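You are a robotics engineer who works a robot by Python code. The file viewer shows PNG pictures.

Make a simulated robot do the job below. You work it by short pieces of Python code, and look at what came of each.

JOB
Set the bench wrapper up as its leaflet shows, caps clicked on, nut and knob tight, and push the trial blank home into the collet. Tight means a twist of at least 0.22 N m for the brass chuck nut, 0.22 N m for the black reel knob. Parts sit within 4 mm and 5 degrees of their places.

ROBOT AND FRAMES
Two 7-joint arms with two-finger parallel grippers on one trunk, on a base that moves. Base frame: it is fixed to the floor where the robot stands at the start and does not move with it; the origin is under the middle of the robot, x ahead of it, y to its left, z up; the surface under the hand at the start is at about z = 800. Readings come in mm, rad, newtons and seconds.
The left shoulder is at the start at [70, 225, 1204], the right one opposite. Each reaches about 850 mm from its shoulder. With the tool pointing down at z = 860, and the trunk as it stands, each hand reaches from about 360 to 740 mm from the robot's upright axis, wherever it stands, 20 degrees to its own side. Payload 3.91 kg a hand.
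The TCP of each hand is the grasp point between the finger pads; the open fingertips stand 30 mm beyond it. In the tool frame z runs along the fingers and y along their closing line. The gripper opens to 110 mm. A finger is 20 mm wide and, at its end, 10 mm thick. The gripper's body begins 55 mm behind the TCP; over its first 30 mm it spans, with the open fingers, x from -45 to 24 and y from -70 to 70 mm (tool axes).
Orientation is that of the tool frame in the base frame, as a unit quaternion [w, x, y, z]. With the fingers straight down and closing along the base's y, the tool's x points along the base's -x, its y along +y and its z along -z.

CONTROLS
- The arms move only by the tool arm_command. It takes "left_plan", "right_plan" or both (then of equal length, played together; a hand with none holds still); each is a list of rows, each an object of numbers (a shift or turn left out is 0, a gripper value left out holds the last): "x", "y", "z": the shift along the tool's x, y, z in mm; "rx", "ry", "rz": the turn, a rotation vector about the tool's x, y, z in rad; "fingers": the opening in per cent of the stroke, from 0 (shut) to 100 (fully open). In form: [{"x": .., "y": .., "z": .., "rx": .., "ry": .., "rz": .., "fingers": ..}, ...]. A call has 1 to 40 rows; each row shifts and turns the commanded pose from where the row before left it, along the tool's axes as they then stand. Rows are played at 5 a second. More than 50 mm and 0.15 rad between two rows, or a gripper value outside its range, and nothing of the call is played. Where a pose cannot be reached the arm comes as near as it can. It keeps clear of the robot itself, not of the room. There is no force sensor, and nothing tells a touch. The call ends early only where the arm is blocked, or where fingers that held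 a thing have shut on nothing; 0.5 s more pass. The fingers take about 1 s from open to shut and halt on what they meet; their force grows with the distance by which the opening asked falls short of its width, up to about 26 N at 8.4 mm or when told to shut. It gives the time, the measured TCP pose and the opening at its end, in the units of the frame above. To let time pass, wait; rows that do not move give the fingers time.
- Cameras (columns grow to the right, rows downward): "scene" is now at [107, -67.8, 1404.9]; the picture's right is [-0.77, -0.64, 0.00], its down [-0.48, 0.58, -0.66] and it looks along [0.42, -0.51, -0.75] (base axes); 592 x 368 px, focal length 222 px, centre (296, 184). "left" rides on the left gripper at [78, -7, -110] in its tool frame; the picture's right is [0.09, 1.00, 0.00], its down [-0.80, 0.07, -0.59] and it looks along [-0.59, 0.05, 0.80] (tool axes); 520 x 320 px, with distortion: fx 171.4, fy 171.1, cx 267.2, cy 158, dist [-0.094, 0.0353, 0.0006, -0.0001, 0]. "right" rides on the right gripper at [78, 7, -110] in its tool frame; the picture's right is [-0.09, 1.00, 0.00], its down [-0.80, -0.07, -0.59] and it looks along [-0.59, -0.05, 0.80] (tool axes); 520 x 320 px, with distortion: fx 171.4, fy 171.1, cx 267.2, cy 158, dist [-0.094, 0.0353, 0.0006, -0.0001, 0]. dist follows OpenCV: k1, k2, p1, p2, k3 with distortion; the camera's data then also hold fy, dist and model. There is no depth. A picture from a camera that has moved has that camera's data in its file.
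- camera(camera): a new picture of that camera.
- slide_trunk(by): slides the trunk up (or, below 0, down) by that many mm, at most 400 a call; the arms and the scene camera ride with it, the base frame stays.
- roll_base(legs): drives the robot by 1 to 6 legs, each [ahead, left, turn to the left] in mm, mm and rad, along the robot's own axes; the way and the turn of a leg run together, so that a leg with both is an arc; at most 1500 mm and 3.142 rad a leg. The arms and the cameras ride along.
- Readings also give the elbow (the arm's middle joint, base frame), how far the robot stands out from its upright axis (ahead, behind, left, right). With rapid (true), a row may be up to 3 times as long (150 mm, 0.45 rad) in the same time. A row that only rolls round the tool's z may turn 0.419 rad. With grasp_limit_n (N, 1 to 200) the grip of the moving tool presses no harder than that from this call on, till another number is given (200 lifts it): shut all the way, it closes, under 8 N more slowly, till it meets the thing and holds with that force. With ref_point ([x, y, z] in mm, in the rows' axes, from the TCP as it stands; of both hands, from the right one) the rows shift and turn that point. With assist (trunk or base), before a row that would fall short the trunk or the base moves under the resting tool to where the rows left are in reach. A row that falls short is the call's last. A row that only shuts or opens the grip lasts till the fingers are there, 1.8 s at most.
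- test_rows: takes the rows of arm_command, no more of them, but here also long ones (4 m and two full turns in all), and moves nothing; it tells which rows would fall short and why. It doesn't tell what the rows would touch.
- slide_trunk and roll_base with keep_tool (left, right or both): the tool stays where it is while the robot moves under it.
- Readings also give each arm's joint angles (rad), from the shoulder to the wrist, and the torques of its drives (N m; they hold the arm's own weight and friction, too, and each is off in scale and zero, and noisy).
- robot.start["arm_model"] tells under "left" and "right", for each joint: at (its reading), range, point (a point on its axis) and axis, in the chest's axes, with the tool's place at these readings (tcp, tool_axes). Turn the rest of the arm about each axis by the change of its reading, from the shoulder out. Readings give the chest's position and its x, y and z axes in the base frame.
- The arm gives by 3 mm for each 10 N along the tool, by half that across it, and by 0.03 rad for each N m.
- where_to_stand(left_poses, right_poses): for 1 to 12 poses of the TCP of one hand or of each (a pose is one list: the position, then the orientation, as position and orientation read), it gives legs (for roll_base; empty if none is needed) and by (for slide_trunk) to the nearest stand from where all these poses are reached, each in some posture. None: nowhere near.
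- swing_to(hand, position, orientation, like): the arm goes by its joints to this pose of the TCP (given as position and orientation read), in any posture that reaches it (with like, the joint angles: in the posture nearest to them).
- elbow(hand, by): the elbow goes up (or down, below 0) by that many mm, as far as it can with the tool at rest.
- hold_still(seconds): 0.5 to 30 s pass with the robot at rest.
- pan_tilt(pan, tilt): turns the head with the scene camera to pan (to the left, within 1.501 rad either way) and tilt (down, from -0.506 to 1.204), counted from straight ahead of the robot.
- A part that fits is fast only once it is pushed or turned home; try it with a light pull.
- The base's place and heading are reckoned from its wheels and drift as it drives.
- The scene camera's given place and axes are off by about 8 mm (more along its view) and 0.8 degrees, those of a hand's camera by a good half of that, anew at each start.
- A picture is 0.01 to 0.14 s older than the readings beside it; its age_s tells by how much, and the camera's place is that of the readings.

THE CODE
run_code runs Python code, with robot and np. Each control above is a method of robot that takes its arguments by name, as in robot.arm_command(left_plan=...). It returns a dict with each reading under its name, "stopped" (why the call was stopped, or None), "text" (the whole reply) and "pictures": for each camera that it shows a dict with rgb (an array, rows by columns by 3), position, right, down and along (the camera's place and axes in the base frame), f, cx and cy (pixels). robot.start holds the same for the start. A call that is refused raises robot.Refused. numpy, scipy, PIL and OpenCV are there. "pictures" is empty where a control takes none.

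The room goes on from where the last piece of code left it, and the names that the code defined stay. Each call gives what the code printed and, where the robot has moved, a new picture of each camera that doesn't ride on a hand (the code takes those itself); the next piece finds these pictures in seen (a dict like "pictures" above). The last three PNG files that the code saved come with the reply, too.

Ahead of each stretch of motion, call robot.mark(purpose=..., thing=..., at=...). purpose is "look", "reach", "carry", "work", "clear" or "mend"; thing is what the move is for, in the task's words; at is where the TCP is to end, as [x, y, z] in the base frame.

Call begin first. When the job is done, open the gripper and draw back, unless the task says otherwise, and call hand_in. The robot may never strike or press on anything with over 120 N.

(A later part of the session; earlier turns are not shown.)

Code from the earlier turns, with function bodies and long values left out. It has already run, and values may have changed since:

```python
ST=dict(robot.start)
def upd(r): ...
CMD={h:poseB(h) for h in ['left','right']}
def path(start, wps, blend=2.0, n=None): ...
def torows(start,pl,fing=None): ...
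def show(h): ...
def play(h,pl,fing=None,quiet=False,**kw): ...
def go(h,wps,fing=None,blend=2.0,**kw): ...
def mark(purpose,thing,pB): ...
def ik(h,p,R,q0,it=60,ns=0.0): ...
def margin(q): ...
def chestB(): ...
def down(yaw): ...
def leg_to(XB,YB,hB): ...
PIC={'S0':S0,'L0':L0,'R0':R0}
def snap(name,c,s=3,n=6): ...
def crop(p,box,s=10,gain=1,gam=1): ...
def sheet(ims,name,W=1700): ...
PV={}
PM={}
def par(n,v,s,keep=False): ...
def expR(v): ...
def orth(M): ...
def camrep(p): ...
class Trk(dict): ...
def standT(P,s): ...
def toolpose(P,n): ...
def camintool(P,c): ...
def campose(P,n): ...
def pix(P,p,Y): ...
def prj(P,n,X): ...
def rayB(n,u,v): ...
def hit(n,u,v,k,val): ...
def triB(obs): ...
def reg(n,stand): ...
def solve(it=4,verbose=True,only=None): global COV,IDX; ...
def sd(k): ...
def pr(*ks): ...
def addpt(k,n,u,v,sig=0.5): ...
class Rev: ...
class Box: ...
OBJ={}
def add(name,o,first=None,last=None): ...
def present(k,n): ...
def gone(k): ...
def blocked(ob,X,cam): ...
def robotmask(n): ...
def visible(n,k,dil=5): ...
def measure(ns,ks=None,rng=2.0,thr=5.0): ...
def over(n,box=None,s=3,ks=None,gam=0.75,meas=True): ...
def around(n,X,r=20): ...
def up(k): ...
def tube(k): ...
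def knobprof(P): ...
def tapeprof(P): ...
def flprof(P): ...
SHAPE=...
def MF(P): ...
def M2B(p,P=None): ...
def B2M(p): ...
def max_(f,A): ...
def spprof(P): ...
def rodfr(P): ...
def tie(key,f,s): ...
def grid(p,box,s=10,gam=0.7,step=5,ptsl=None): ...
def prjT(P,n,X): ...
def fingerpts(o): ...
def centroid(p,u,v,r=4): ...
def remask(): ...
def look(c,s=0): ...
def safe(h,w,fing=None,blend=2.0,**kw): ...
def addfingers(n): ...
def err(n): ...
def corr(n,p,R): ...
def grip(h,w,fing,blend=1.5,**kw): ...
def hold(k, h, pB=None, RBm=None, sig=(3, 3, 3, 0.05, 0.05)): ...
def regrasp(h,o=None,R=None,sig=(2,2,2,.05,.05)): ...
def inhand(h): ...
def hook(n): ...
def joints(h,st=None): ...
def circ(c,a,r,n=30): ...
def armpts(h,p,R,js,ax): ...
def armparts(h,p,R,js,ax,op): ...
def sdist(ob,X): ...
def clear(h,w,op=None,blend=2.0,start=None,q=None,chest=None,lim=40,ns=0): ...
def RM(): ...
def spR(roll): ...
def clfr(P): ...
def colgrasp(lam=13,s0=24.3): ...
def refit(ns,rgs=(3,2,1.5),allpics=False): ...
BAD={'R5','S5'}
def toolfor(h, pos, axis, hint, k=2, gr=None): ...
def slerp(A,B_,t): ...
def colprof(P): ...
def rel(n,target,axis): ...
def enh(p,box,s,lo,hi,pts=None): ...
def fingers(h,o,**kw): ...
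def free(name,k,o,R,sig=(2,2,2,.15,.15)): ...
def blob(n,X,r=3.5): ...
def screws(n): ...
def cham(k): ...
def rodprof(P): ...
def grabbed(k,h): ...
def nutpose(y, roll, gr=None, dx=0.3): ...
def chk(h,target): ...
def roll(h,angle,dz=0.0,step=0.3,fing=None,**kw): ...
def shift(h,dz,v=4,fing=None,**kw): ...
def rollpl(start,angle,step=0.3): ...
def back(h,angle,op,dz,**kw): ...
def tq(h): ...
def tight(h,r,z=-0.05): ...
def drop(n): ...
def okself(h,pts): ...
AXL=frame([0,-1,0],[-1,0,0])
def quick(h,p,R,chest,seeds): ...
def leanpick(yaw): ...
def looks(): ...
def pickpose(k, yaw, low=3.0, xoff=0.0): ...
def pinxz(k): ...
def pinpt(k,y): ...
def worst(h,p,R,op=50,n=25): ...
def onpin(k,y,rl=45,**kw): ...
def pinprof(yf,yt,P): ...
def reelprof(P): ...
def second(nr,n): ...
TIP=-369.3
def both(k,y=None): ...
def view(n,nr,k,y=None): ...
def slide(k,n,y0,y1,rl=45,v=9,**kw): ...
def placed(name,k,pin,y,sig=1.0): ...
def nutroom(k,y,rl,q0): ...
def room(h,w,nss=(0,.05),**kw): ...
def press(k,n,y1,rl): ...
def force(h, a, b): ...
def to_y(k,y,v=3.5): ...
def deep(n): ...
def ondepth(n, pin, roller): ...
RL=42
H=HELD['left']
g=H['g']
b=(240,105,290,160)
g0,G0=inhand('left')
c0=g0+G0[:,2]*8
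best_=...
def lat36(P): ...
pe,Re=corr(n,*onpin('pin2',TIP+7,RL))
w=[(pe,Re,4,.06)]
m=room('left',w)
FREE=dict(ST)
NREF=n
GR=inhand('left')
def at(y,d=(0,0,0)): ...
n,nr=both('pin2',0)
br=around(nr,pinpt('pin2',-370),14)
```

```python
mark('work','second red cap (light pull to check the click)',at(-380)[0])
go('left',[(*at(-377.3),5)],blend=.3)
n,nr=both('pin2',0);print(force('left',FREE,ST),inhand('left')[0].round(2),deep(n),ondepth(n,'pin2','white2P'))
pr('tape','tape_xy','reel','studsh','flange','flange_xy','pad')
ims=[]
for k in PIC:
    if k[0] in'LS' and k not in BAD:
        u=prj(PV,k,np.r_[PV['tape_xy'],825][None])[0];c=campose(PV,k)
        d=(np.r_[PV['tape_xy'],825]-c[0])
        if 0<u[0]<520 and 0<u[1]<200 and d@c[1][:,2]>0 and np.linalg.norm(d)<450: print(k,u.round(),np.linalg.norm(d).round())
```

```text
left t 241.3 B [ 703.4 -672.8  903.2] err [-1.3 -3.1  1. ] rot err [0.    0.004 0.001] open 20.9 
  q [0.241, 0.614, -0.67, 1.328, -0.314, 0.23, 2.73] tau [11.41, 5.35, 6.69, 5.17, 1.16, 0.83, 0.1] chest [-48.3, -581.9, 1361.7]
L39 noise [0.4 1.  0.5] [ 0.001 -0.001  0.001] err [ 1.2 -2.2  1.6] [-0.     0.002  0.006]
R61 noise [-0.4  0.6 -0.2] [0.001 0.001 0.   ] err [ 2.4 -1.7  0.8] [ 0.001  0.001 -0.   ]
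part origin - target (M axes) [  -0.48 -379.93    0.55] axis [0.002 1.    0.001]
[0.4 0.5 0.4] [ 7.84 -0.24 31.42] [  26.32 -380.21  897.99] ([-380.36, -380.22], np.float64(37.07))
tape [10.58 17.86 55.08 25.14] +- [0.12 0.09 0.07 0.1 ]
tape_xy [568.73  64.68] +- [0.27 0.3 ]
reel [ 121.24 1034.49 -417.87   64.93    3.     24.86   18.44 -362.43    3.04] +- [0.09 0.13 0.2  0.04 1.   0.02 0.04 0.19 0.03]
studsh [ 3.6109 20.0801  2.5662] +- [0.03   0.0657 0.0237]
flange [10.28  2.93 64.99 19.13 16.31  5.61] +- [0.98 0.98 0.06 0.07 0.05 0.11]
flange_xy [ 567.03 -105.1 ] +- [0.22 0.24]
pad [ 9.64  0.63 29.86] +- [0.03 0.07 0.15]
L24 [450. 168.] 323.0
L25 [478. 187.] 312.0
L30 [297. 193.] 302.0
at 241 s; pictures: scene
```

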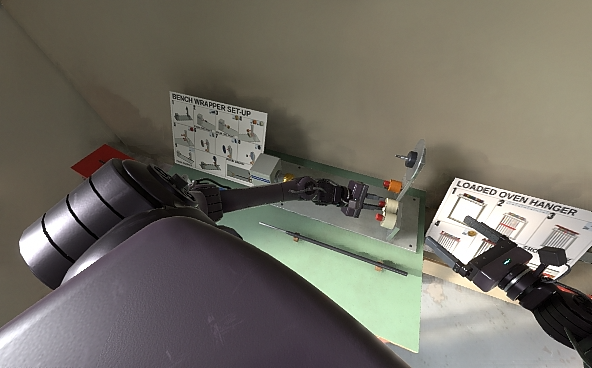

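```python
pn,Rn=at(-381.3,(0.3,0,-.3))
placed('cap2Q','cap2','pin2',-380.2,1.5)
ztop=PV['zt'][0]+PV['tape'][0]+PV['tape'][1];print(ztop,SHAPE.keys(),AXL.round(2))
st=CMD['left'];CMD['left']=(pn,Rn)
for yaw in(-.3,0,.3):
    R=down(yaw);p=np.r_[PV['tape_xy'],ztop-9+30];pre=corr('L30',p+[0,0,34],R)
    w=[(pn+[0,24,1],Rn,12),(pn+[-25,32,55],Rn,30),([600,-500,985],slerp(Rn,R,.45)),([540,-250,975],slerp(Rn,R,.85)),(pre[0]+[0,-10,35],R),(*pre,25)]
    print(yaw,room('left',w,nss=(0,.02),op=36))
    q=clear('left',w+[(p,R)],op=18)
    pr_=pinpt('reel',-399.4+30);Ra=RM()@AXL
    w2=[(p+[0,0,50],R),([560,-260,1020],slerp(R,Ra,.25)),([740,-580,1050],slerp(R,Ra,.85)),(pr_+[0,60,0],Ra),(pr_,Ra)]
    clear('left',w2,op=27,start=(p,R),q=q)
CMD['left']=st
```

```text
829.4789949802395 dict_keys(['white1', 'white2', 'orange', 'nut', 'cap1', 'cap2', 'cap3', 'collet', 'knob', 'tape', 'flange', 'collet2', 'collet3', 'collet4', 'nut2', 'orangeP', 'white2P', 'white1P', 'cap3P', 'cap2P', 'cap1P', 'cap2L', 'cap2Q']) [[-1. -0.  0.]
 [ 0. -0. -1.]
 [ 0. -1.  0.]]
27 rows; end q [-0.28  1.49 -0.75  0.82 -0.63  0.55  1.23] least margin (np.float64(0.18), 5, 7) 
   {'fing-white2P': (4.3, 0), 'fing-cap2Q': (7.7, 0), 'fing-pin2': (14.3, 0), 'fing-white1P': (14.7, 0), 'fing-cap1P': (14.8, 3), 'fing-tape': (22.3, 26), 'fing-pin1': (23.6, 3), 'fing-orangeP': (28.4, 0)}
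27 rows; end q [-0.3   1.48 -0.72  0.82 -0.64  0.55  1.22] least margin (np.float64(0.29), 4, 7) 
   {'fing-white2P': (4.3, 0), 'fing-cap2Q': (7.7, 0), 'fing-pin2': (14.3, 0), 'fing-white1P': (14.7, 0), 'fing-cap1P': (14.8, 3), 'fing-tape': (22.3, 26), 'fing-pin1': (23.6, 3), 'fing-orangeP': (28.4, 0)}
-0.3 99
27 rows; end q [-0.01  1.32 -0.84  0.58 -0.81  0.48  1.  ] least margin (np.float64(0.18), 5, 7) 
   {'fing-tape': (-8.9, 26), 'fing-cap2Q': (-1.2, 0), 'fing-white2P': (4.5, 0), 'fing-pin2': (5.4, 0), 'fing-white1P': (16.9, 0), 'fing-cap1P': (18.8, 0), 'fing-table': (19.4, 26), 'fing-pin1': (27.4, 0), 'body-plate': (31.2, 0), 'fing-orangeP': (35.1, 0), 'body-hs': (39.4, 12)}
ik fails at 16 [-1.15  2.16  0.21  1.53  0.73  0.7   3.  ]
ik fails at 17 [-1.15  2.17  0.38  1.47  0.81  0.68  3.  ]
ik fails at 18 [-1.15  2.2   0.44  1.44  0.94  0.63  3.  ]
ik fails at 19 [-1.15  2.29  0.51  1.3   1.14  0.55  3.  ]
ik fails at 20 [-1.15  2.39  0.51  1.23  1.26  0.44  3.  ]
ik fails at 21 [-1.15  2.45  0.51  1.21  1.25  0.38  3.  ]
ik fails at 22 [-1.15  2.47  0.52  1.21  1.24  0.37  3.  ]
23 rows; end q [-1.15  2.47  0.52  1.21  1.24  0.37  3.  ] least margin (np.float64(0.0), 15, 1) 
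   {'fing-reel': (0.8, 22), 'fing-tape': (2.3, 0), 'fing-post': (25.1, 22), 'fing-table': (30.7, 0), 'fing-hs': (38.6, 11)}
26 rows; end q [-0.34  1.47 -0.66  0.81 -0.67  0.54  1.5 ] least margin (np.float64(0.16), 6, 7) 
   {'fing-white2P': (4.4, 0), 'fing-cap2Q': (7.7, 0), 'fing-pin2': (14.3, 0), 'fing-white1P': (14.7, 0), 'fing-cap1P': (14.7, 3), 'fing-tape': (22.3, 25), 'fing-pin1': (23.5, 3), 'fing-orangeP': (28.5, 0)}
26 rows; end q [-0.3   1.26 -0.05  0.55 -1.11  0.15  0.94] least margin (np.float64(0.07), 16, 5) 
   {'fing-white2P': (4.4, 0), 'fing-cap2Q': (7.7, 0), 'fing-pin2': (14.3, 0), 'fing-white1P': (14.7, 0), 'fing-cap1P': (14.7, 3), 'fing-tape': (22.3, 25), 'fing-pin1': (23.5, 3), 'fing-orangeP': (28.5, 0)}
0 99
27 rows; end q [-0.01  1.3  -0.79  0.56 -0.84  0.47  1.26] least margin (np.float64(0.16), 6, 7) 
   {'fing-tape': (-8.9, 26), 'fing-cap2Q': (-1.2, 0), 'fing-white2P': (4.3, 0), 'fing-pin2': (5.4, 0), 'fing-white1P': (16.9, 0), 'fing-cap1P': (18.8, 0), 'fing-table': (19.4, 26), 'fing-pin1': (27.3, 0), 'body-plate': (31.2, 0), 'fing-orangeP': (35.0, 0)}
ik fails at 16 [-1.15  2.11  0.24  1.57  0.65  0.66  3.  ]
ik fails at 17 [-1.15  2.15  0.38  1.5   0.77  0.64  3.  ]
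ik fails at 18 [-1.15  2.19  0.44  1.46  0.92  0.6   3.  ]
ik fails at 19 [-1.15  2.29  0.51  1.31  1.14  0.54  3.  ]
ik fails at 20 [-1.15  2.39  0.51  1.23  1.26  0.44  3.  ]
ik fails at 21 [-1.15  2.45  0.51  1.21  1.25  0.38  3.  ]
ik fails at 22 [-1.15  2.47  0.52  1.21  1.24  0.37  3.  ]
23 rows; end q [-1.15  2.47  0.52  1.21  1.24  0.37  3.  ] least margin (np.float64(0.0), 16, 1) 
   {'fing-reel': (0.8, 22), 'fing-tape': (2.3, 0), 'fing-post': (25.1, 22), 'fing-table': (30.7, 0)}
26 rows; end q [-0.37  1.46 -0.59  0.8  -0.7   0.52  1.76] least margin (np.float64(0.03), 10, 7) 
   {'fing-white2P': (4.3, 0), 'fing-cap2Q': (7.7, 0), 'fing-pin2': (14.3, 0), 'fing-white1P': (14.7, 0), 'fing-cap1P': (14.9, 3), 'fing-tape': (22.4, 25), 'fing-pin1': (23.6, 3), 'fing-orangeP': (28.4, 0)}
26 rows; end q [-0.3   1.25 -0.03  0.54 -1.12  0.12  1.22] least margin (np.float64(0.08), 16, 5) 
   {'fing-white2P': (4.3, 0), 'fing-cap2Q': (7.7, 0), 'fing-pin2': (14.3, 0), 'fing-white1P': (14.7, 0), 'fing-cap1P': (14.9, 3), 'fing-tape': (22.4, 25), 'fing-pin1': (23.6, 3), 'fing-orangeP': (28.4, 0)}
0.3 99
26 rows; end q [-0.01  1.29 -0.76  0.54 -0.86  0.45  1.53] least margin (np.float64(0.03), 10, 7) 
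   {'fing-tape': (-8.9, 25), 'fing-cap2Q': (-1.2, 0), 'fing-white2P': (4.4, 0), 'fing-pin2': (5.4, 0), 'fing-white1P': (16.9, 0), 'fing-cap1P': (18.8, 0), 'fing-table': (19.4, 25), 'fing-pin1': (27.4, 0), 'body-plate': (31.2, 0), 'fing-orangeP': (35.1, 0)}
23 rows; end q [ 0.92  0.45 -0.98  0.55 -0.73  1.03  1.95] least margin (np.float64(0.01), 4, 1) 
   {'fing-reel': (0.8, 22), 'fing-tape': (2.3, 0), 'fing-post': (25.1, 22), 'fing-table': (30.7, 0)}
at 241 s; pictures: none, as the robot has not moved
```

```python
def chain(h,ws,start=None):
    r=robot.test_rows(**{h+'_plan':torows(CMD[h],[(np.array(w[0],float),w[1]) for w in ws])});print(r['text']);return r
def sim(h,ws,start,q,chest,ns=0.01,pr_=True):
    c,C=chest;out=[];mm=np.full(7,9.);qs=[]
    for p,R in path(start,ws,2):
        q,ok=ik(h,C.T@(p-c),C.T@R,q,it=12 if ns else 60,ns=ns);mm=np.minimum(mm,margin(q));qs.append(q)
        if not ok: out.append(len(qs))
    qs=np.array(qs)
    if pr_: print('   q',q.round(2),'margins',mm.round(2),'fail',len(out),'max step',np.abs(np.diff(qs,axis=0)).max().round(2))
    return q
Ra=RM()@AXL
for yaw in(0,.3):
    R=down(yaw);p=np.r_[PV['tape_xy'],ztop-9+30]
    w=[(pn+[0,24,1],Rn,12),(pn+[-25,32,55],Rn,30),([600,-500,985],slerp(Rn,down(-.3),.45)),([540,-250,975],slerp(Rn,R,.85)),(p+[0,-10,69],R),(p,R,25)]
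    w2=[(p+[0,0,40],R),([560,-120,940],slerp(R,Ra,.1)),([560,-400,970],slerp(R,Ra,.45)),([740,-580,1035],slerp(R,Ra,.9)),(pr_+[0,60,0],Ra),(pr_,Ra)]
    chain('left',w+w2)
    for dz in(0,-60,-120):
        c,C=chestB();ch=(c+[0,0,dz],C);q,_=ik('left',C.T@(pn-ch[0]),C.T@Rn,ST['left_joint angles'])
        print(yaw,dz);q=sim('left',w,(pn,Rn),q,ch);q=sim('left',w2,(p,R),q,ch)
print(robot.start['arm_model']['left'])
```

```text
every row is in reach
0 0
   q [-0.    1.31 -0.82  0.57 -0.83  0.48  1.28] margins [0.7  0.47 1.53 0.43 0.64 1.42 0.24] fail 0 max step 0.32
   q [ 0.93  0.44 -0.97  0.53 -0.77  1.03  1.92] margins [0.43 0.52 1.6  0.49 0.6  0.97 0.63] fail 0 max step 0.52
0 -60
   q [-0.38  1.65 -0.88  1.   -0.38  0.62  1.81] margins [0.77 0.28 1.4  0.32 0.71 1.36 0.07] fail 0 max step 0.39
   q [ 0.87  0.6  -0.88  0.89 -0.66  0.87  2.14] margins [0.79 0.42 1.43 0.39 0.79 1.1  0.55] fail 0 max step 0.22
0 -120
   q [-0.96  1.26  0.82  0.84 -1.33 -0.02  1.  ] margins [0.   1.16 1.13 0.33 0.   1.8  0.  ] fail 12 max step 0.28
   q [-1.15  2.31  0.79  1.35  0.87  0.55  3.  ] margins [0.   0.26 1.24 0.37 0.   1.27 0.  ] fail 14 max step 0.61
every row is in reach
0.3 0
   q [-0.    1.32 -0.84  0.58 -0.81  0.49  1.6 ] margins [0.75 0.47 1.51 0.41 0.65 1.42 0.2 ] fail 0 max step 0.29
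   q [ 0.92  0.46 -0.99  0.56 -0.71  1.03  1.97] margins [0.42 0.51 1.58 0.48 0.67 0.97 0.44] fail 0 max step 0.49
0.3 -60
   q [-0.3   1.65 -0.94  0.99 -0.41  0.61  2.08] margins [0.85 0.28 1.39 0.3  0.71 1.37 0.02] fail 0 max step 0.4
   q [ 0.88  0.63 -0.96  0.92 -0.55  0.89  2.23] margins [0.86 0.43 1.4  0.35 0.91 1.08 0.41] fail 0 max step 0.22
0.3 -120
   q [-0.96  1.26  0.82  0.84 -1.33 -0.02  1.3 ] margins [0.   1.16 1.14 0.31 0.   1.81 0.  ] fail 12 max step 0.27
   q [-1.15  2.31  0.79  1.35  0.87  0.55  3.  ] margins [0.   0.26 1.24 0.33 0.   1.31 0.  ] fail 13 max step 0.75
{'at': [2.92831, 0.17069, -2.04361, 2.02284, -0.61401, 1.0938, -2.6145], 'range': [[-1.15192, 2.96706], [-0.40143, 2.56563], [-2.56563, 2.56563], [0.03491, 2.51327], [-1.46608, 1.46608], [-2.00713, 2.00713], [-3.00197, 3.00197]], 'point': [[67.7, 156.9, 0.1], [67.7, 226.9, 0.0], [86.3, 242.4, 86.6], [139.3, 260.8, 290.0], [243.7, 10.0, 201.6], [301.4, -23.6, 167.4], [301.6, -23.7, 112.4]], 'axis': [[0.0, -1.0, 0.0016], [-0.9777, 0.0003, 0.2098], [-0.2068, -0.1713, -0.9633], [0.8542, 0.4484, -0.2631], [-0.3944, 0.229, -0.8899], [0.503, 0.8643, -0.0004], [-0.0028, 0.0021, 1.0]], 'slides': [False, False, False, False, False, False, False], 'tcp': [301.9, -24.0, -22.6], 'tool_axes': [[-1.0, -0.0001, -0.0028], [-0.0001, 1.0, -0.0021], [0.0028, -0.0021, -1.0]]}
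at 241 s; pictures: scene
```

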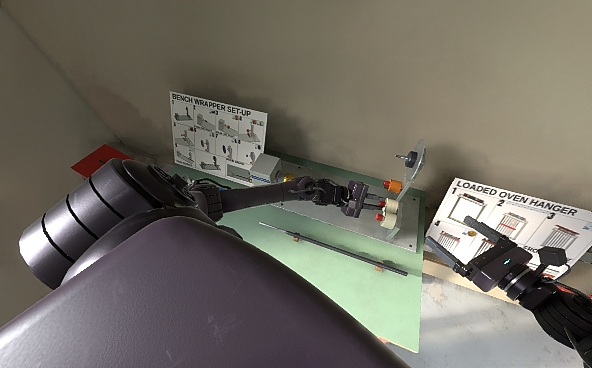

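```python
yaw=.15;R=down(yaw);p=np.r_[PV['tape_xy'],ztop-9+30];pre=corr('L30',p+[0,0,45+60],R)
w=[(pn+[0,26,1],Rn,12),(pn+[-25,34,55],Rn,30),([600,-500,990],slerp(Rn,down(-.4),.45)),([550,-250,990],slerp(Rn,down(-.1),.85)),(pre[0]+[0,-40,8],R),(*pre,25)]
st=CMD['left'];CMD['left']=(pn,Rn);m=room('left',w,nss=(0,.02),op=36);CMD['left']=st;print(m)
if m>10:
    mark('clear','second red cap',pn+[0,26,1])
    play('left',[(pn,Rn),(pn,Rn)],{1:36},quiet=True)
    mark('reach','tape roll',p)
    if safe('left',w,fing={8:13}):
        nr=look('right');screws(nr);refit([nr],(2,1.5));pr('y_cap2Q','y_cap1P','y_cap3P')
        b=around(nr,pinpt('pin2',-375),42)
        sheet([over(nr,b,9,meas=False),crop(PIC[nr],b,9,1,.75)],'b.png',1950)
```

```text
26 rows; end q [-0.21  1.79 -1.12  1.12 -0.28  0.65  2.05] least margin (np.float64(0.19), 4, 7) 
   {'fing-white2P': (4.5, 0), 'fing-cap2Q': (7.7, 0), 'fing-pin2': (14.3, 0), 'fing-white1P': (14.7, 0), 'fing-cap1P': (16.4, 3), 'fing-pin1': (25.1, 3), 'fing-orangeP': (28.5, 0)}
26 rows; end q [-0.17  1.79 -1.14  1.12 -0.31  0.65  2.03] least margin (np.float64(0.29), 4, 7) 
   {'fing-white2P': (4.5, 0), 'fing-cap2Q': (7.7, 0), 'fing-pin2': (14.3, 0), 'fing-white1P': (14.7, 0), 'fing-cap1P': (16.4, 3), 'fing-pin1': (25.1, 3), 'fing-orangeP': (28.5, 0)}
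99
left t 248.7 B [571.5  68.9 955.4] err [1.7 1.9 2.5] rot err [-0.001  0.006  0.005] open 12.6 
  q [-0.178, 1.801, -1.134, 1.126, -0.307, 0.651, 2.035] tau [2.6, 19.69, 1.8, -6.21, 0.01, 0.0, 0.14] chest [-46.2, -579.8, 1361.4]
R62 noise [ 0.2 -0.5 -0.2] [ 0.001 -0.     0.   ] err [3.1 0.6 0.9] [-0.     0.001  0.001]
y_cap2Q [  -0.09 -378.99   -0.31] +- [0.35 0.54 0.45]
y_cap1P [   0.04 -379.91    0.58] +- [0.05 0.21 0.1 ]
y_cap3P [  -0.25 -380.61    0.05] +- [0.15 0.19 0.14]
at 249 s; pictures: scene, b.png
```

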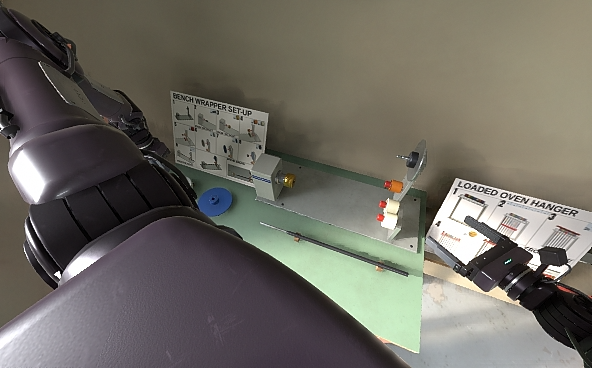

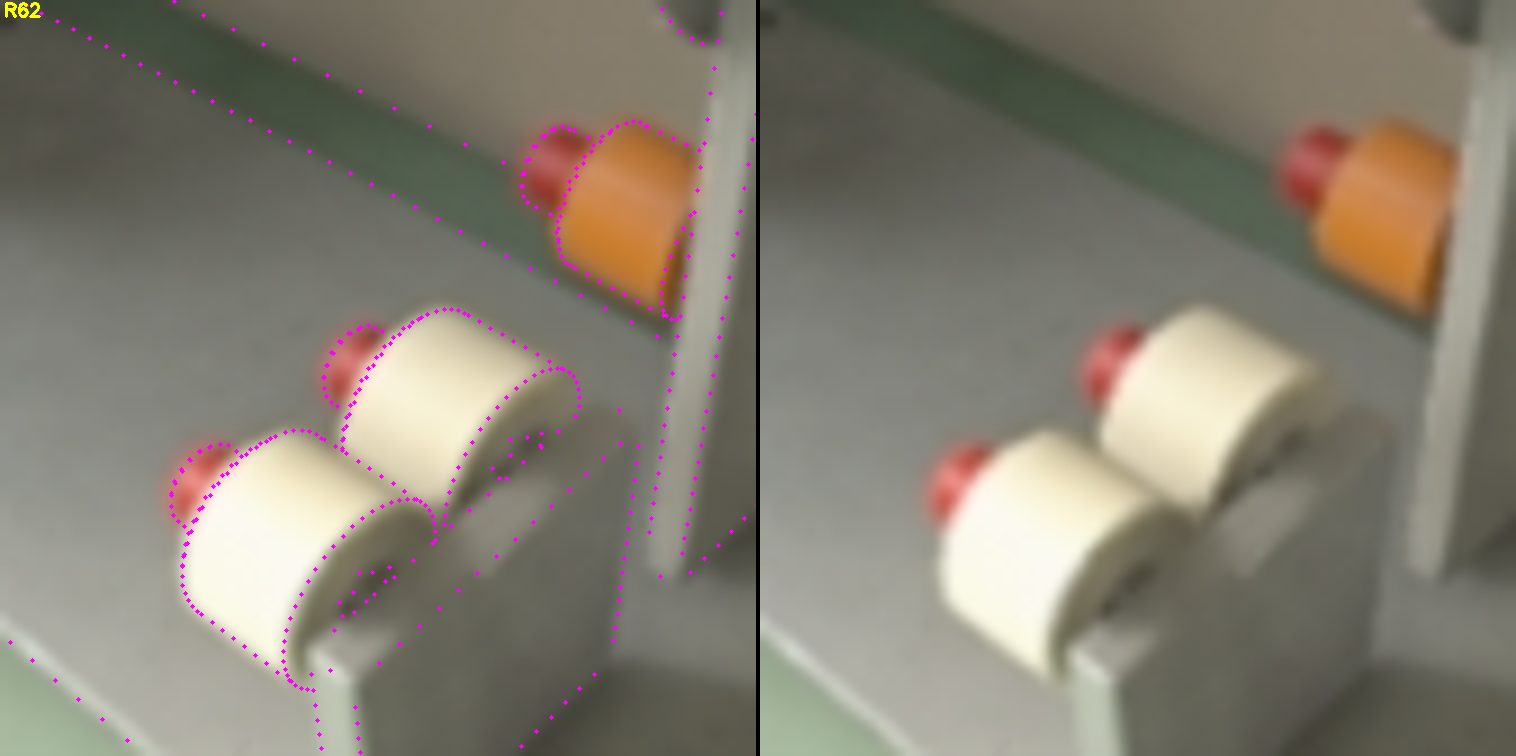

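```python
n0=look('left');screws(n0)
r=upd(robot.slide_trunk(by=-60))
for h in CMD: CMD[h]=(CMD[h][0]+[0,0,-60],CMD[h][1])
show('left');show('right')
n=look('left');screws(n);refit([n0,n]);pr('tape','tape_xy','flange','flange_xy','zt')
sheet([over(n0,(60,20,420,200),5),over(n,(60,20,420,200),5)],'a.png',1900)
```

```text
left t 250.1 B [570.8  67.4 895.7] err [1.1 0.4 2.8] rot err [-0.001  0.006  0.007] open 12.6 
  q [-0.213, 1.801, -1.117, 1.124, -0.284, 0.653, 2.053] tau [2.21, 19.18, 1.9, -6.35, -0.07, -0.02, 0.09] chest [-46.0, -578.9, 1303.8]
right t 250.1 B [ 561.2 -834.3 1005.6] err [-1.2 -0.3  1.8] rot err [-0.001  0.001 -0.003] open 110.0 
  q [1.435, 1.0, -2.143, 1.827, 0.239, 0.309, -1.946] tau [13.0, 0.17, 7.26, 2.06, 1.82, 0.35, -0.11] chest [-46.0, -578.9, 1303.8]
L40 noise [-1.1 -1.1  0.2] [-0.001  0.001  0.001] err [-0.7 -0.1  2.4] [-0.003  0.006  0.011]
L41 noise [-0.9 -0.6  0.2] [-0.001  0.002  0.   ] err [-1.  -0.2  3.2] [-0.002  0.006  0.011]
tape [10.55 17.9  55.   25.3 ] +- [0.11 0.08 0.06 0.05]
tape_xy [568.83  64.76] +- [0.27 0.27]
flange [10.27  2.93 65.01 19.13 16.37  5.78] +- [0.98 0.98 0.05 0.06 0.04 0.08]
flange_xy [ 567.05 -104.97] +- [0.21 0.23]
zt [800.98] +- [0.13]
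at 250 s; pictures: scene, a.png
```

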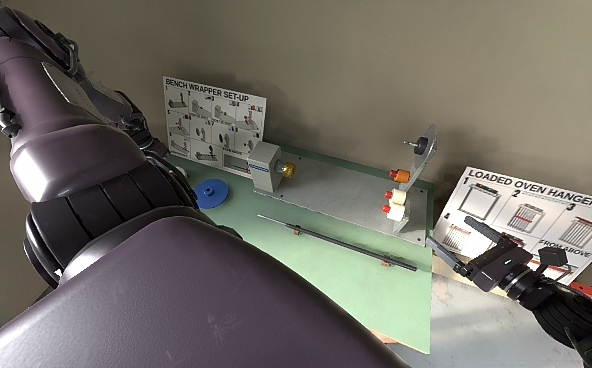

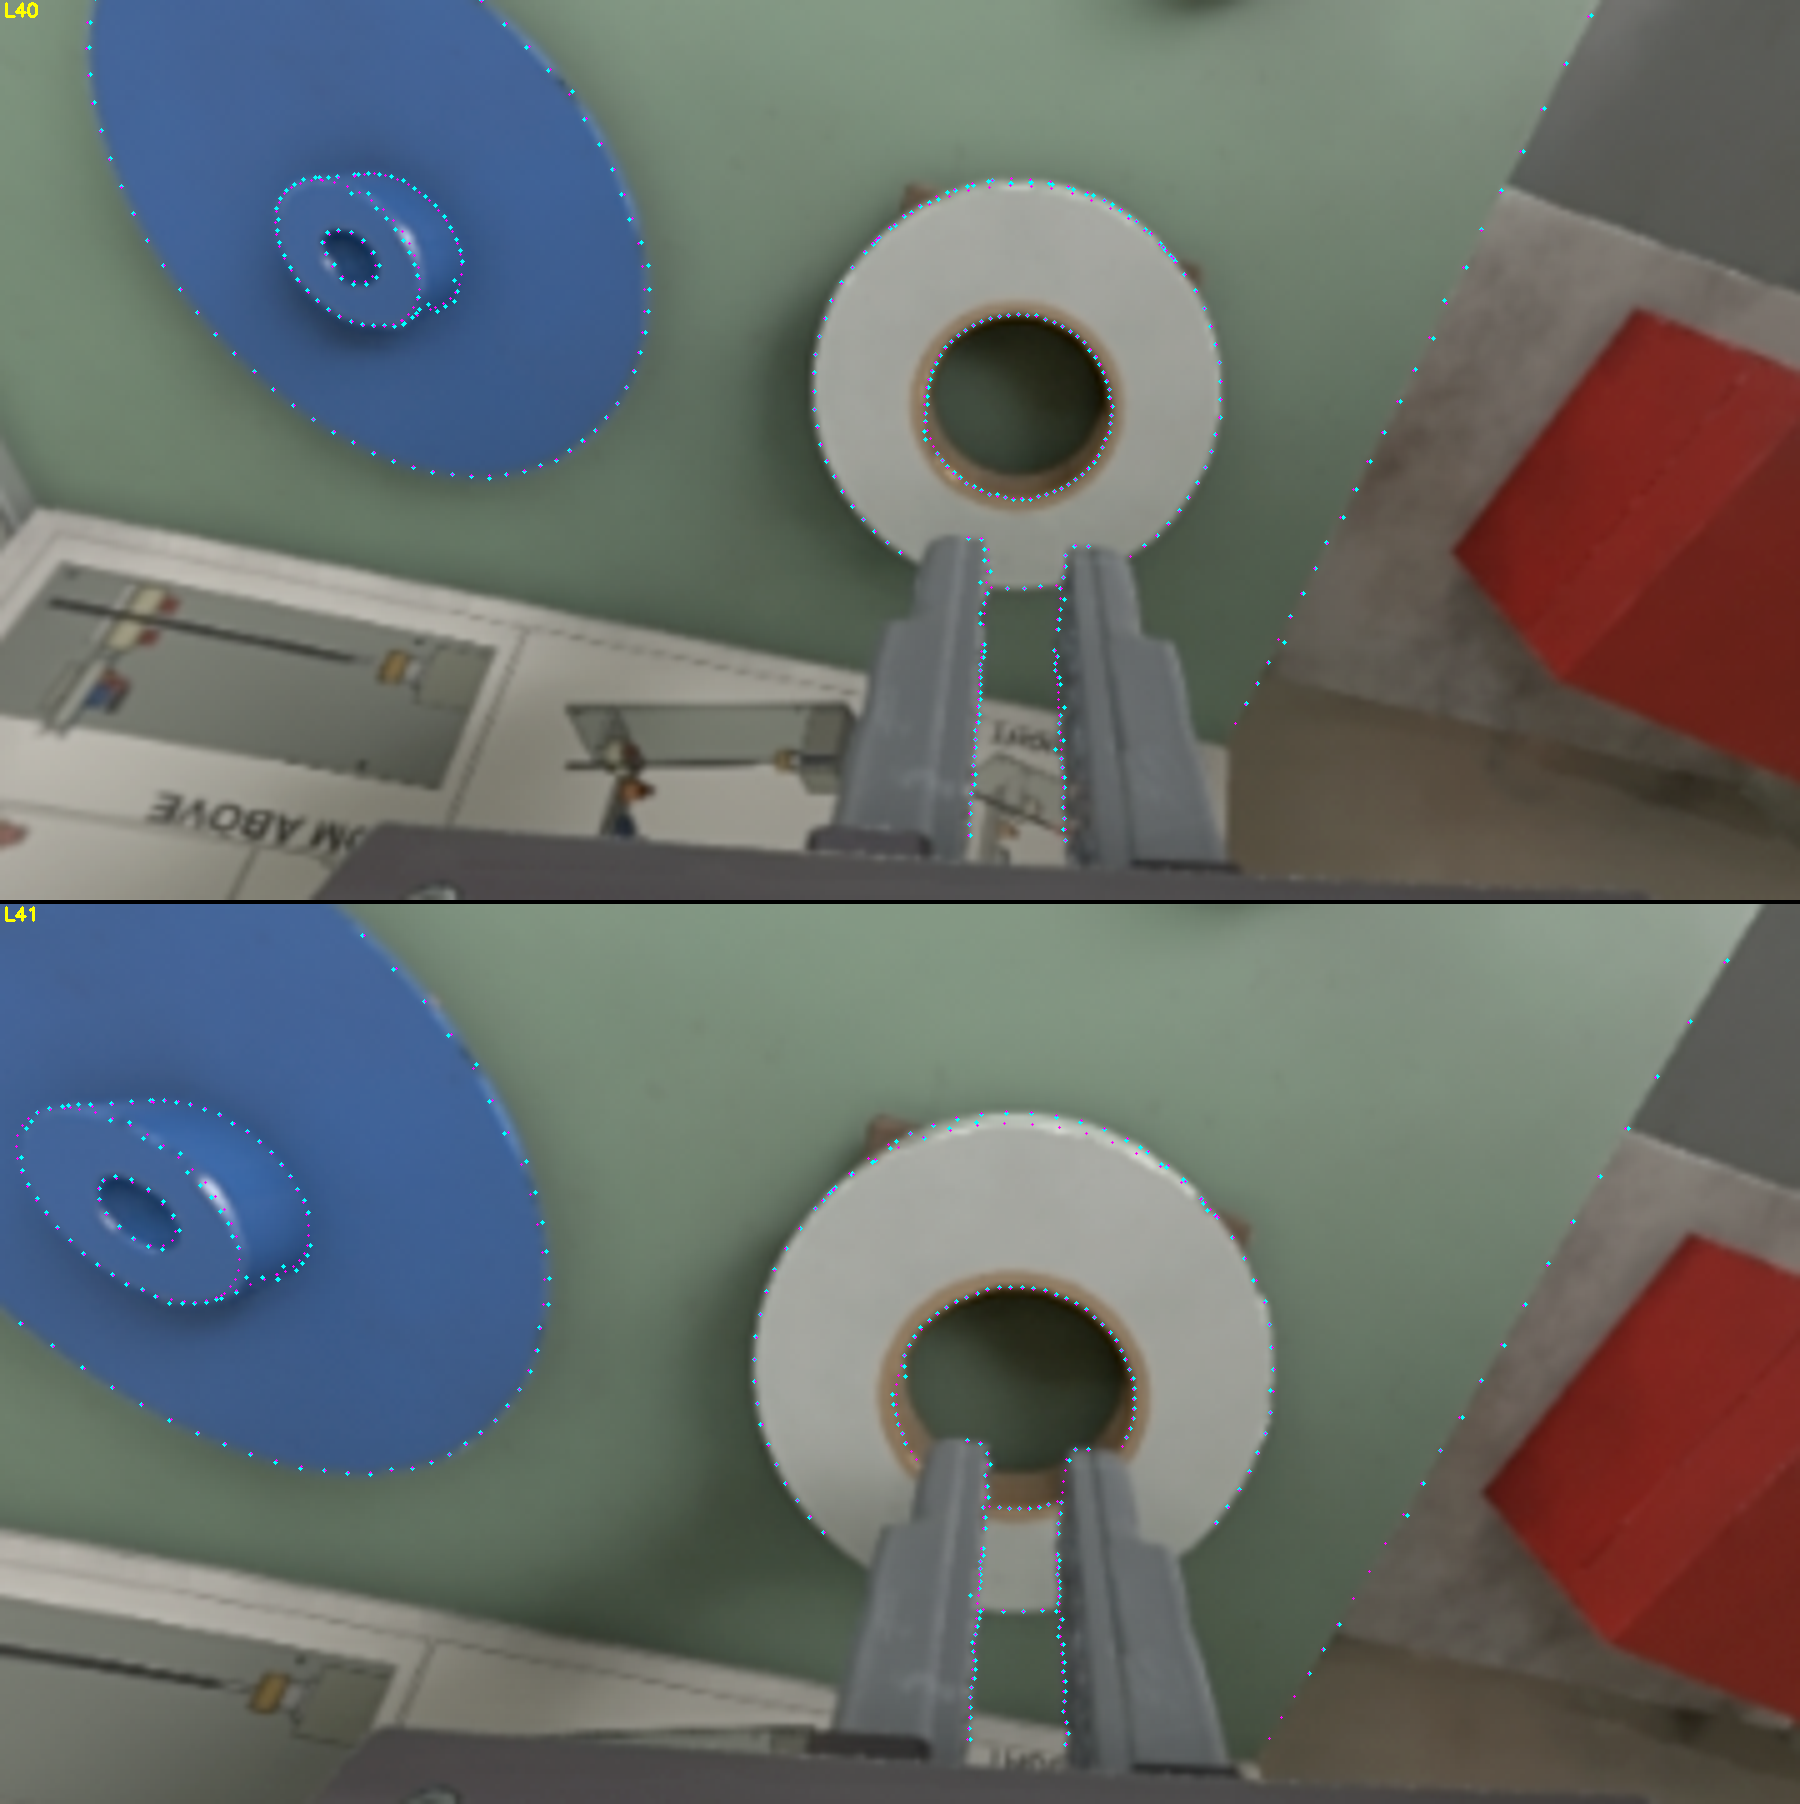

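```python
ztop=PV['zt'][0]+PV['tape'][0]+PV['tape'][1]
p=np.r_[PV['tape_xy'],ztop-10+30];pc=corr(n,p,R)
mark('reach','tape roll (fingers into its core)',pc[0])
r=grip('left',[(pc[0]+[0,0,16],pc[1],18),(*pc,9)],42)
print(r['text'][:400])
n=grabbed('tape','left')
sheet([over(n,(180,55,350,195),7)],'a.png',1900)
```

```text
left t 256.1 B [571.2  65.  846.9] err [1.3 0.  0.7] rot err [-0.003 -0.001  0.002] open 31.1 
  q [-0.276, 1.635, -0.942, 0.986, -0.421, 0.602, 1.908] tau [2.33, 18.48, 2.13, -5.27, 0.0, 0.1, 0.14] chest [-46.0, -578.8, 1303.9]
time_s: 256.1
left_position: [563.9, -111.8, 846.9]
left_orientation: [0.003, 0.084, 0.996, -0.001]
left_opening: 31.1
left_joint angles: [-0.276, 1.635, -0.942, 0.986, -0.421, 0.602, 1.908]
left_joint torques: [2.33, 18.48, 2.13, -5.27, 0.0, 0.1, 0.14]
left_elbow: [354.6, -233.3, 1300.8]
right_position: [282.7, -964.9, 1004.6]
right_orientation: [-0.136, 0.786, 0.192, 0.572]
right_opening: 110.0

L42 noise [-1.1 -0.4  0.4] [-0.     0.001  0.001] err [-1.  -0.7  1.5] [-0.004  0.001  0.008]
in hand [-0.19  0.12 46.96] [-0.    -0.001 -1.   ]
at 257 s; pictures: scene, a.png
```

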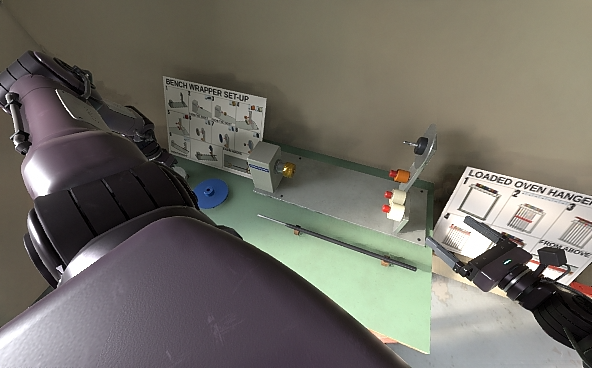

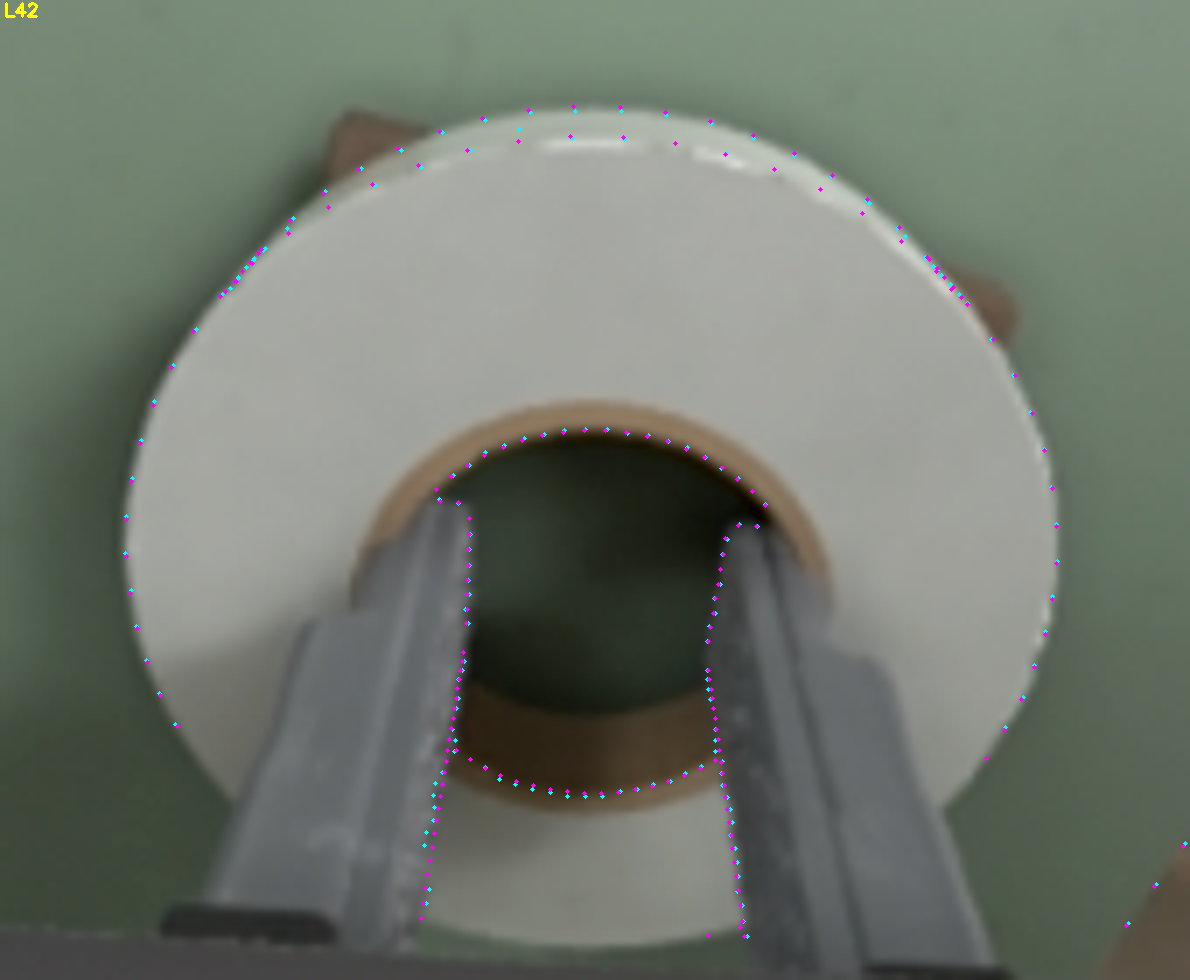

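```python
p0,R0=CMD['left'];GT0=inhand('left')
pr_=pinpt('reel',-399.4+30)
mark('carry','tape roll to the reel hub',pr_)
go('left',[(p0+[0,0,15],R0,8)],blend=1)
regrasp('left',sig=(1,1,2,.03,.03));n=look('left');screws(n);refit([n],(3,2,1.5));print(inhand('left')[0].round(2),inhand('left')[1][:,2].round(3))
r=robot.camera(camera='left');print(r['text'][:200])
regrasp('left',sig=(1,1,2,.03,.03));n=look('left');screws(n);refit([n],(3,2,1.5));print(inhand('left')[0].round(2),inhand('left')[1][:,2].round(3))
sheet([over(n,(180,55,350,195),7)],'a.png',1900)
```

```text
left t 258.1 B [570.7  66.7 861.6] err [0.9 1.8 0.4] rot err [-0.003 -0.001  0.002] open 31.3 
  q [-0.265, 1.691, -1.002, 1.035, -0.363, 0.621, 1.965] tau [3.11, 20.52, 1.82, -5.89, 0.09, -0.05, 0.19] chest [-45.6, -578.6, 1303.9]
L43 noise [-0.5 -0.8  0.3] [-0.002 -0.    -0.   ] err [-0.4  0.4  1.2] [-0.006  0.002  0.007]
[-0.52  0.1  47.12] [ 0.011 -0.    -1.   ]
taken
L44 noise [-0.4 -0.7  0.3] [-0.001 -0.    -0.   ] err [-0.5  0.4  1.1] [-0.006  0.002  0.007]
[-0.52  0.08 47.15] [ 0.011  0.    -1.   ]
at 261 s; pictures: scene, a.png
```

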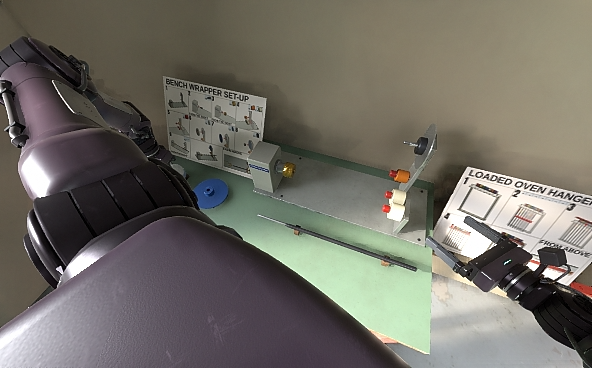

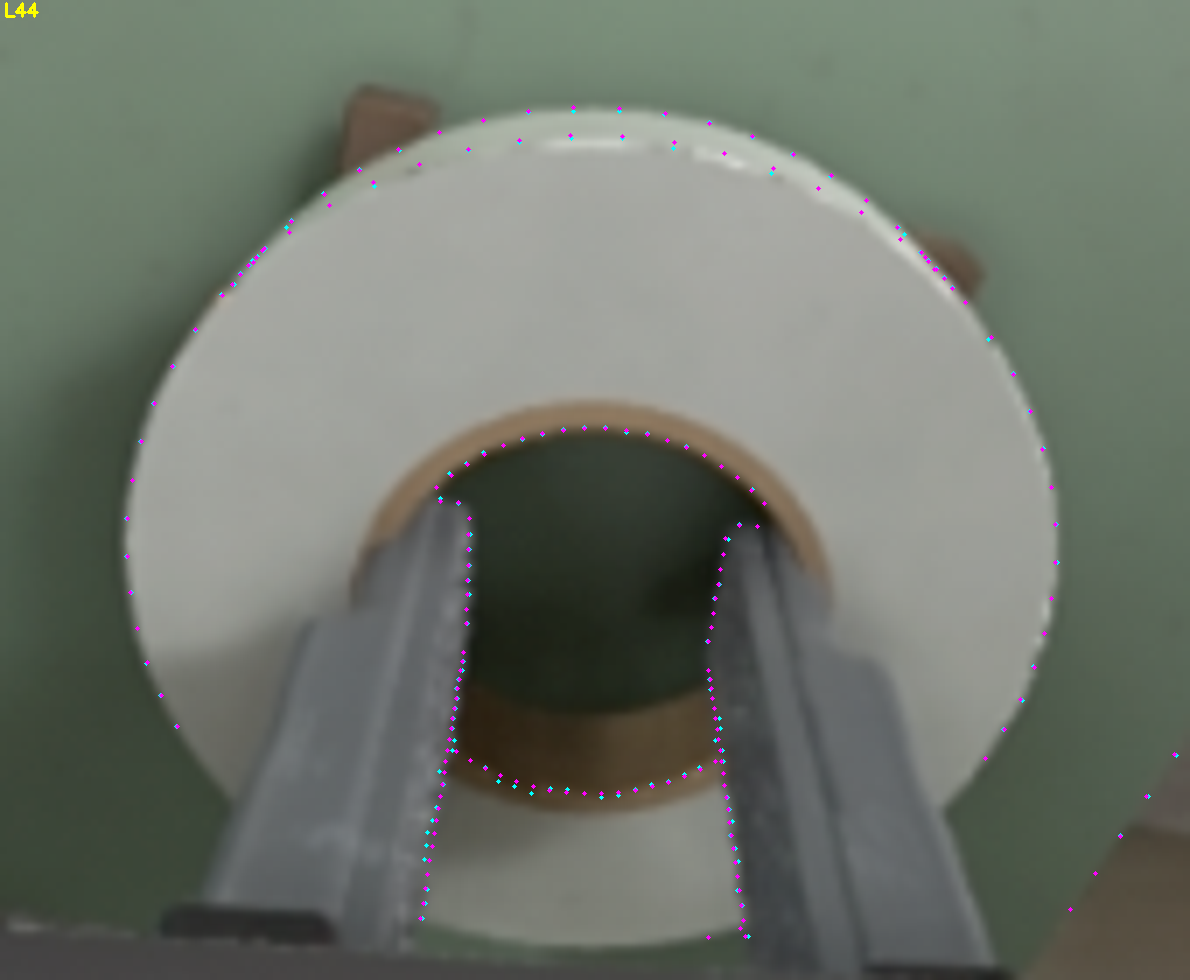

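```python
def onreel(y,rl=0,**kw): return onpin('reel',y,rl,**kw)
GT=(np.array([-.25,.1,47.05]),GT0[1])
T0=PV['tape'][0]
pe,Re=corr('L19',*onreel(-385-T0,0,gr=GT));p0,R0=CMD['left']
w=[(p0+[0,0,35],R0,25),([555,-120,950],slerp(R0,Re,.08)),([545,-380,985],slerp(R0,Re,.4)),([720,-570,1035],slerp(R0,Re,.9)),(pe+[0,60,0],Re,35),(pe,Re,18)]
m=room('left',w,nss=(0,.02));print(m,pe)
if m>15:
    if safe('left',w):
        regrasp('left',*GT,sig=(.5,.5,1,.015,.015))
        n,nr=both('reel',-T0);print(inhand('left')[0].round(2),inhand('left')[1][:,2].round(3));pr('y_cap2Q','y_cap1P','y_cap3P')
        b=around(nr,pinpt('reel',-385),50)
        sheet([over(n,(130,20,500,200),5),over(nr,b,7),crop(PIC[nr],b,7,1,.75)],'b.png',1900)
```

```text
26 rows; end q [ 0.86  0.65 -0.94  0.93 -0.6   0.91  2.19] least margin (np.float64(0.3), 11, 4) 
   {'fing-reel': (11.2, 25), 'part-reel': (14.0, 25), 'part-table': (29.3, 0)}
26 rows; end q [ 0.87  0.66 -0.96  0.94 -0.57  0.92  2.22] least margin (np.float64(0.3), 11, 4) 
   {'fing-reel': (11.2, 25), 'part-reel': (14.0, 25), 'part-table': (29.3, 0)}
99 [ 805.342 -673.538 1032.736]
left t 269.7 B [ 807.6 -673.  1035.3] err [2.3 0.6 2.6] rot err [ 0.005  0.003 -0.004] open 27.7 
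  q [0.86, 0.679, -0.93, 0.962, -0.597, 0.909, 2.215] tau [17.7, 3.98, 8.12, 3.77, 1.21, 0.89, 0.12] chest [-46.1, -582.6, 1300.5]
L45 noise [-0.   0.9 -0.5] [-0.001  0.002 -0.   ] err [3.7 2.  2.6] [0.001 0.004 0.001]
R63 noise [-0.1 -0.7 -0.3] [0.001 0.002 0.001] err [ 3.3 -0.6  0.4] [0.001 0.001 0.002]
part origin - target (M axes) [   2.12 -384.23    0.4 ] axis [0.008 1.    0.009]
[-0.3   0.14 47.42] [-0.002 -0.004 -1.   ]
y_cap2Q [  -0.44 -378.6    -1.23] +- [0.11 0.26 0.21]
y_cap1P [   0.04 -379.98    0.6 ] +- [0.05 0.2  0.09]
y_cap3P [  -0.23 -380.63    0.03] +- [0.13 0.19 0.14]
at 271 s; pictures: scene, b.png
```

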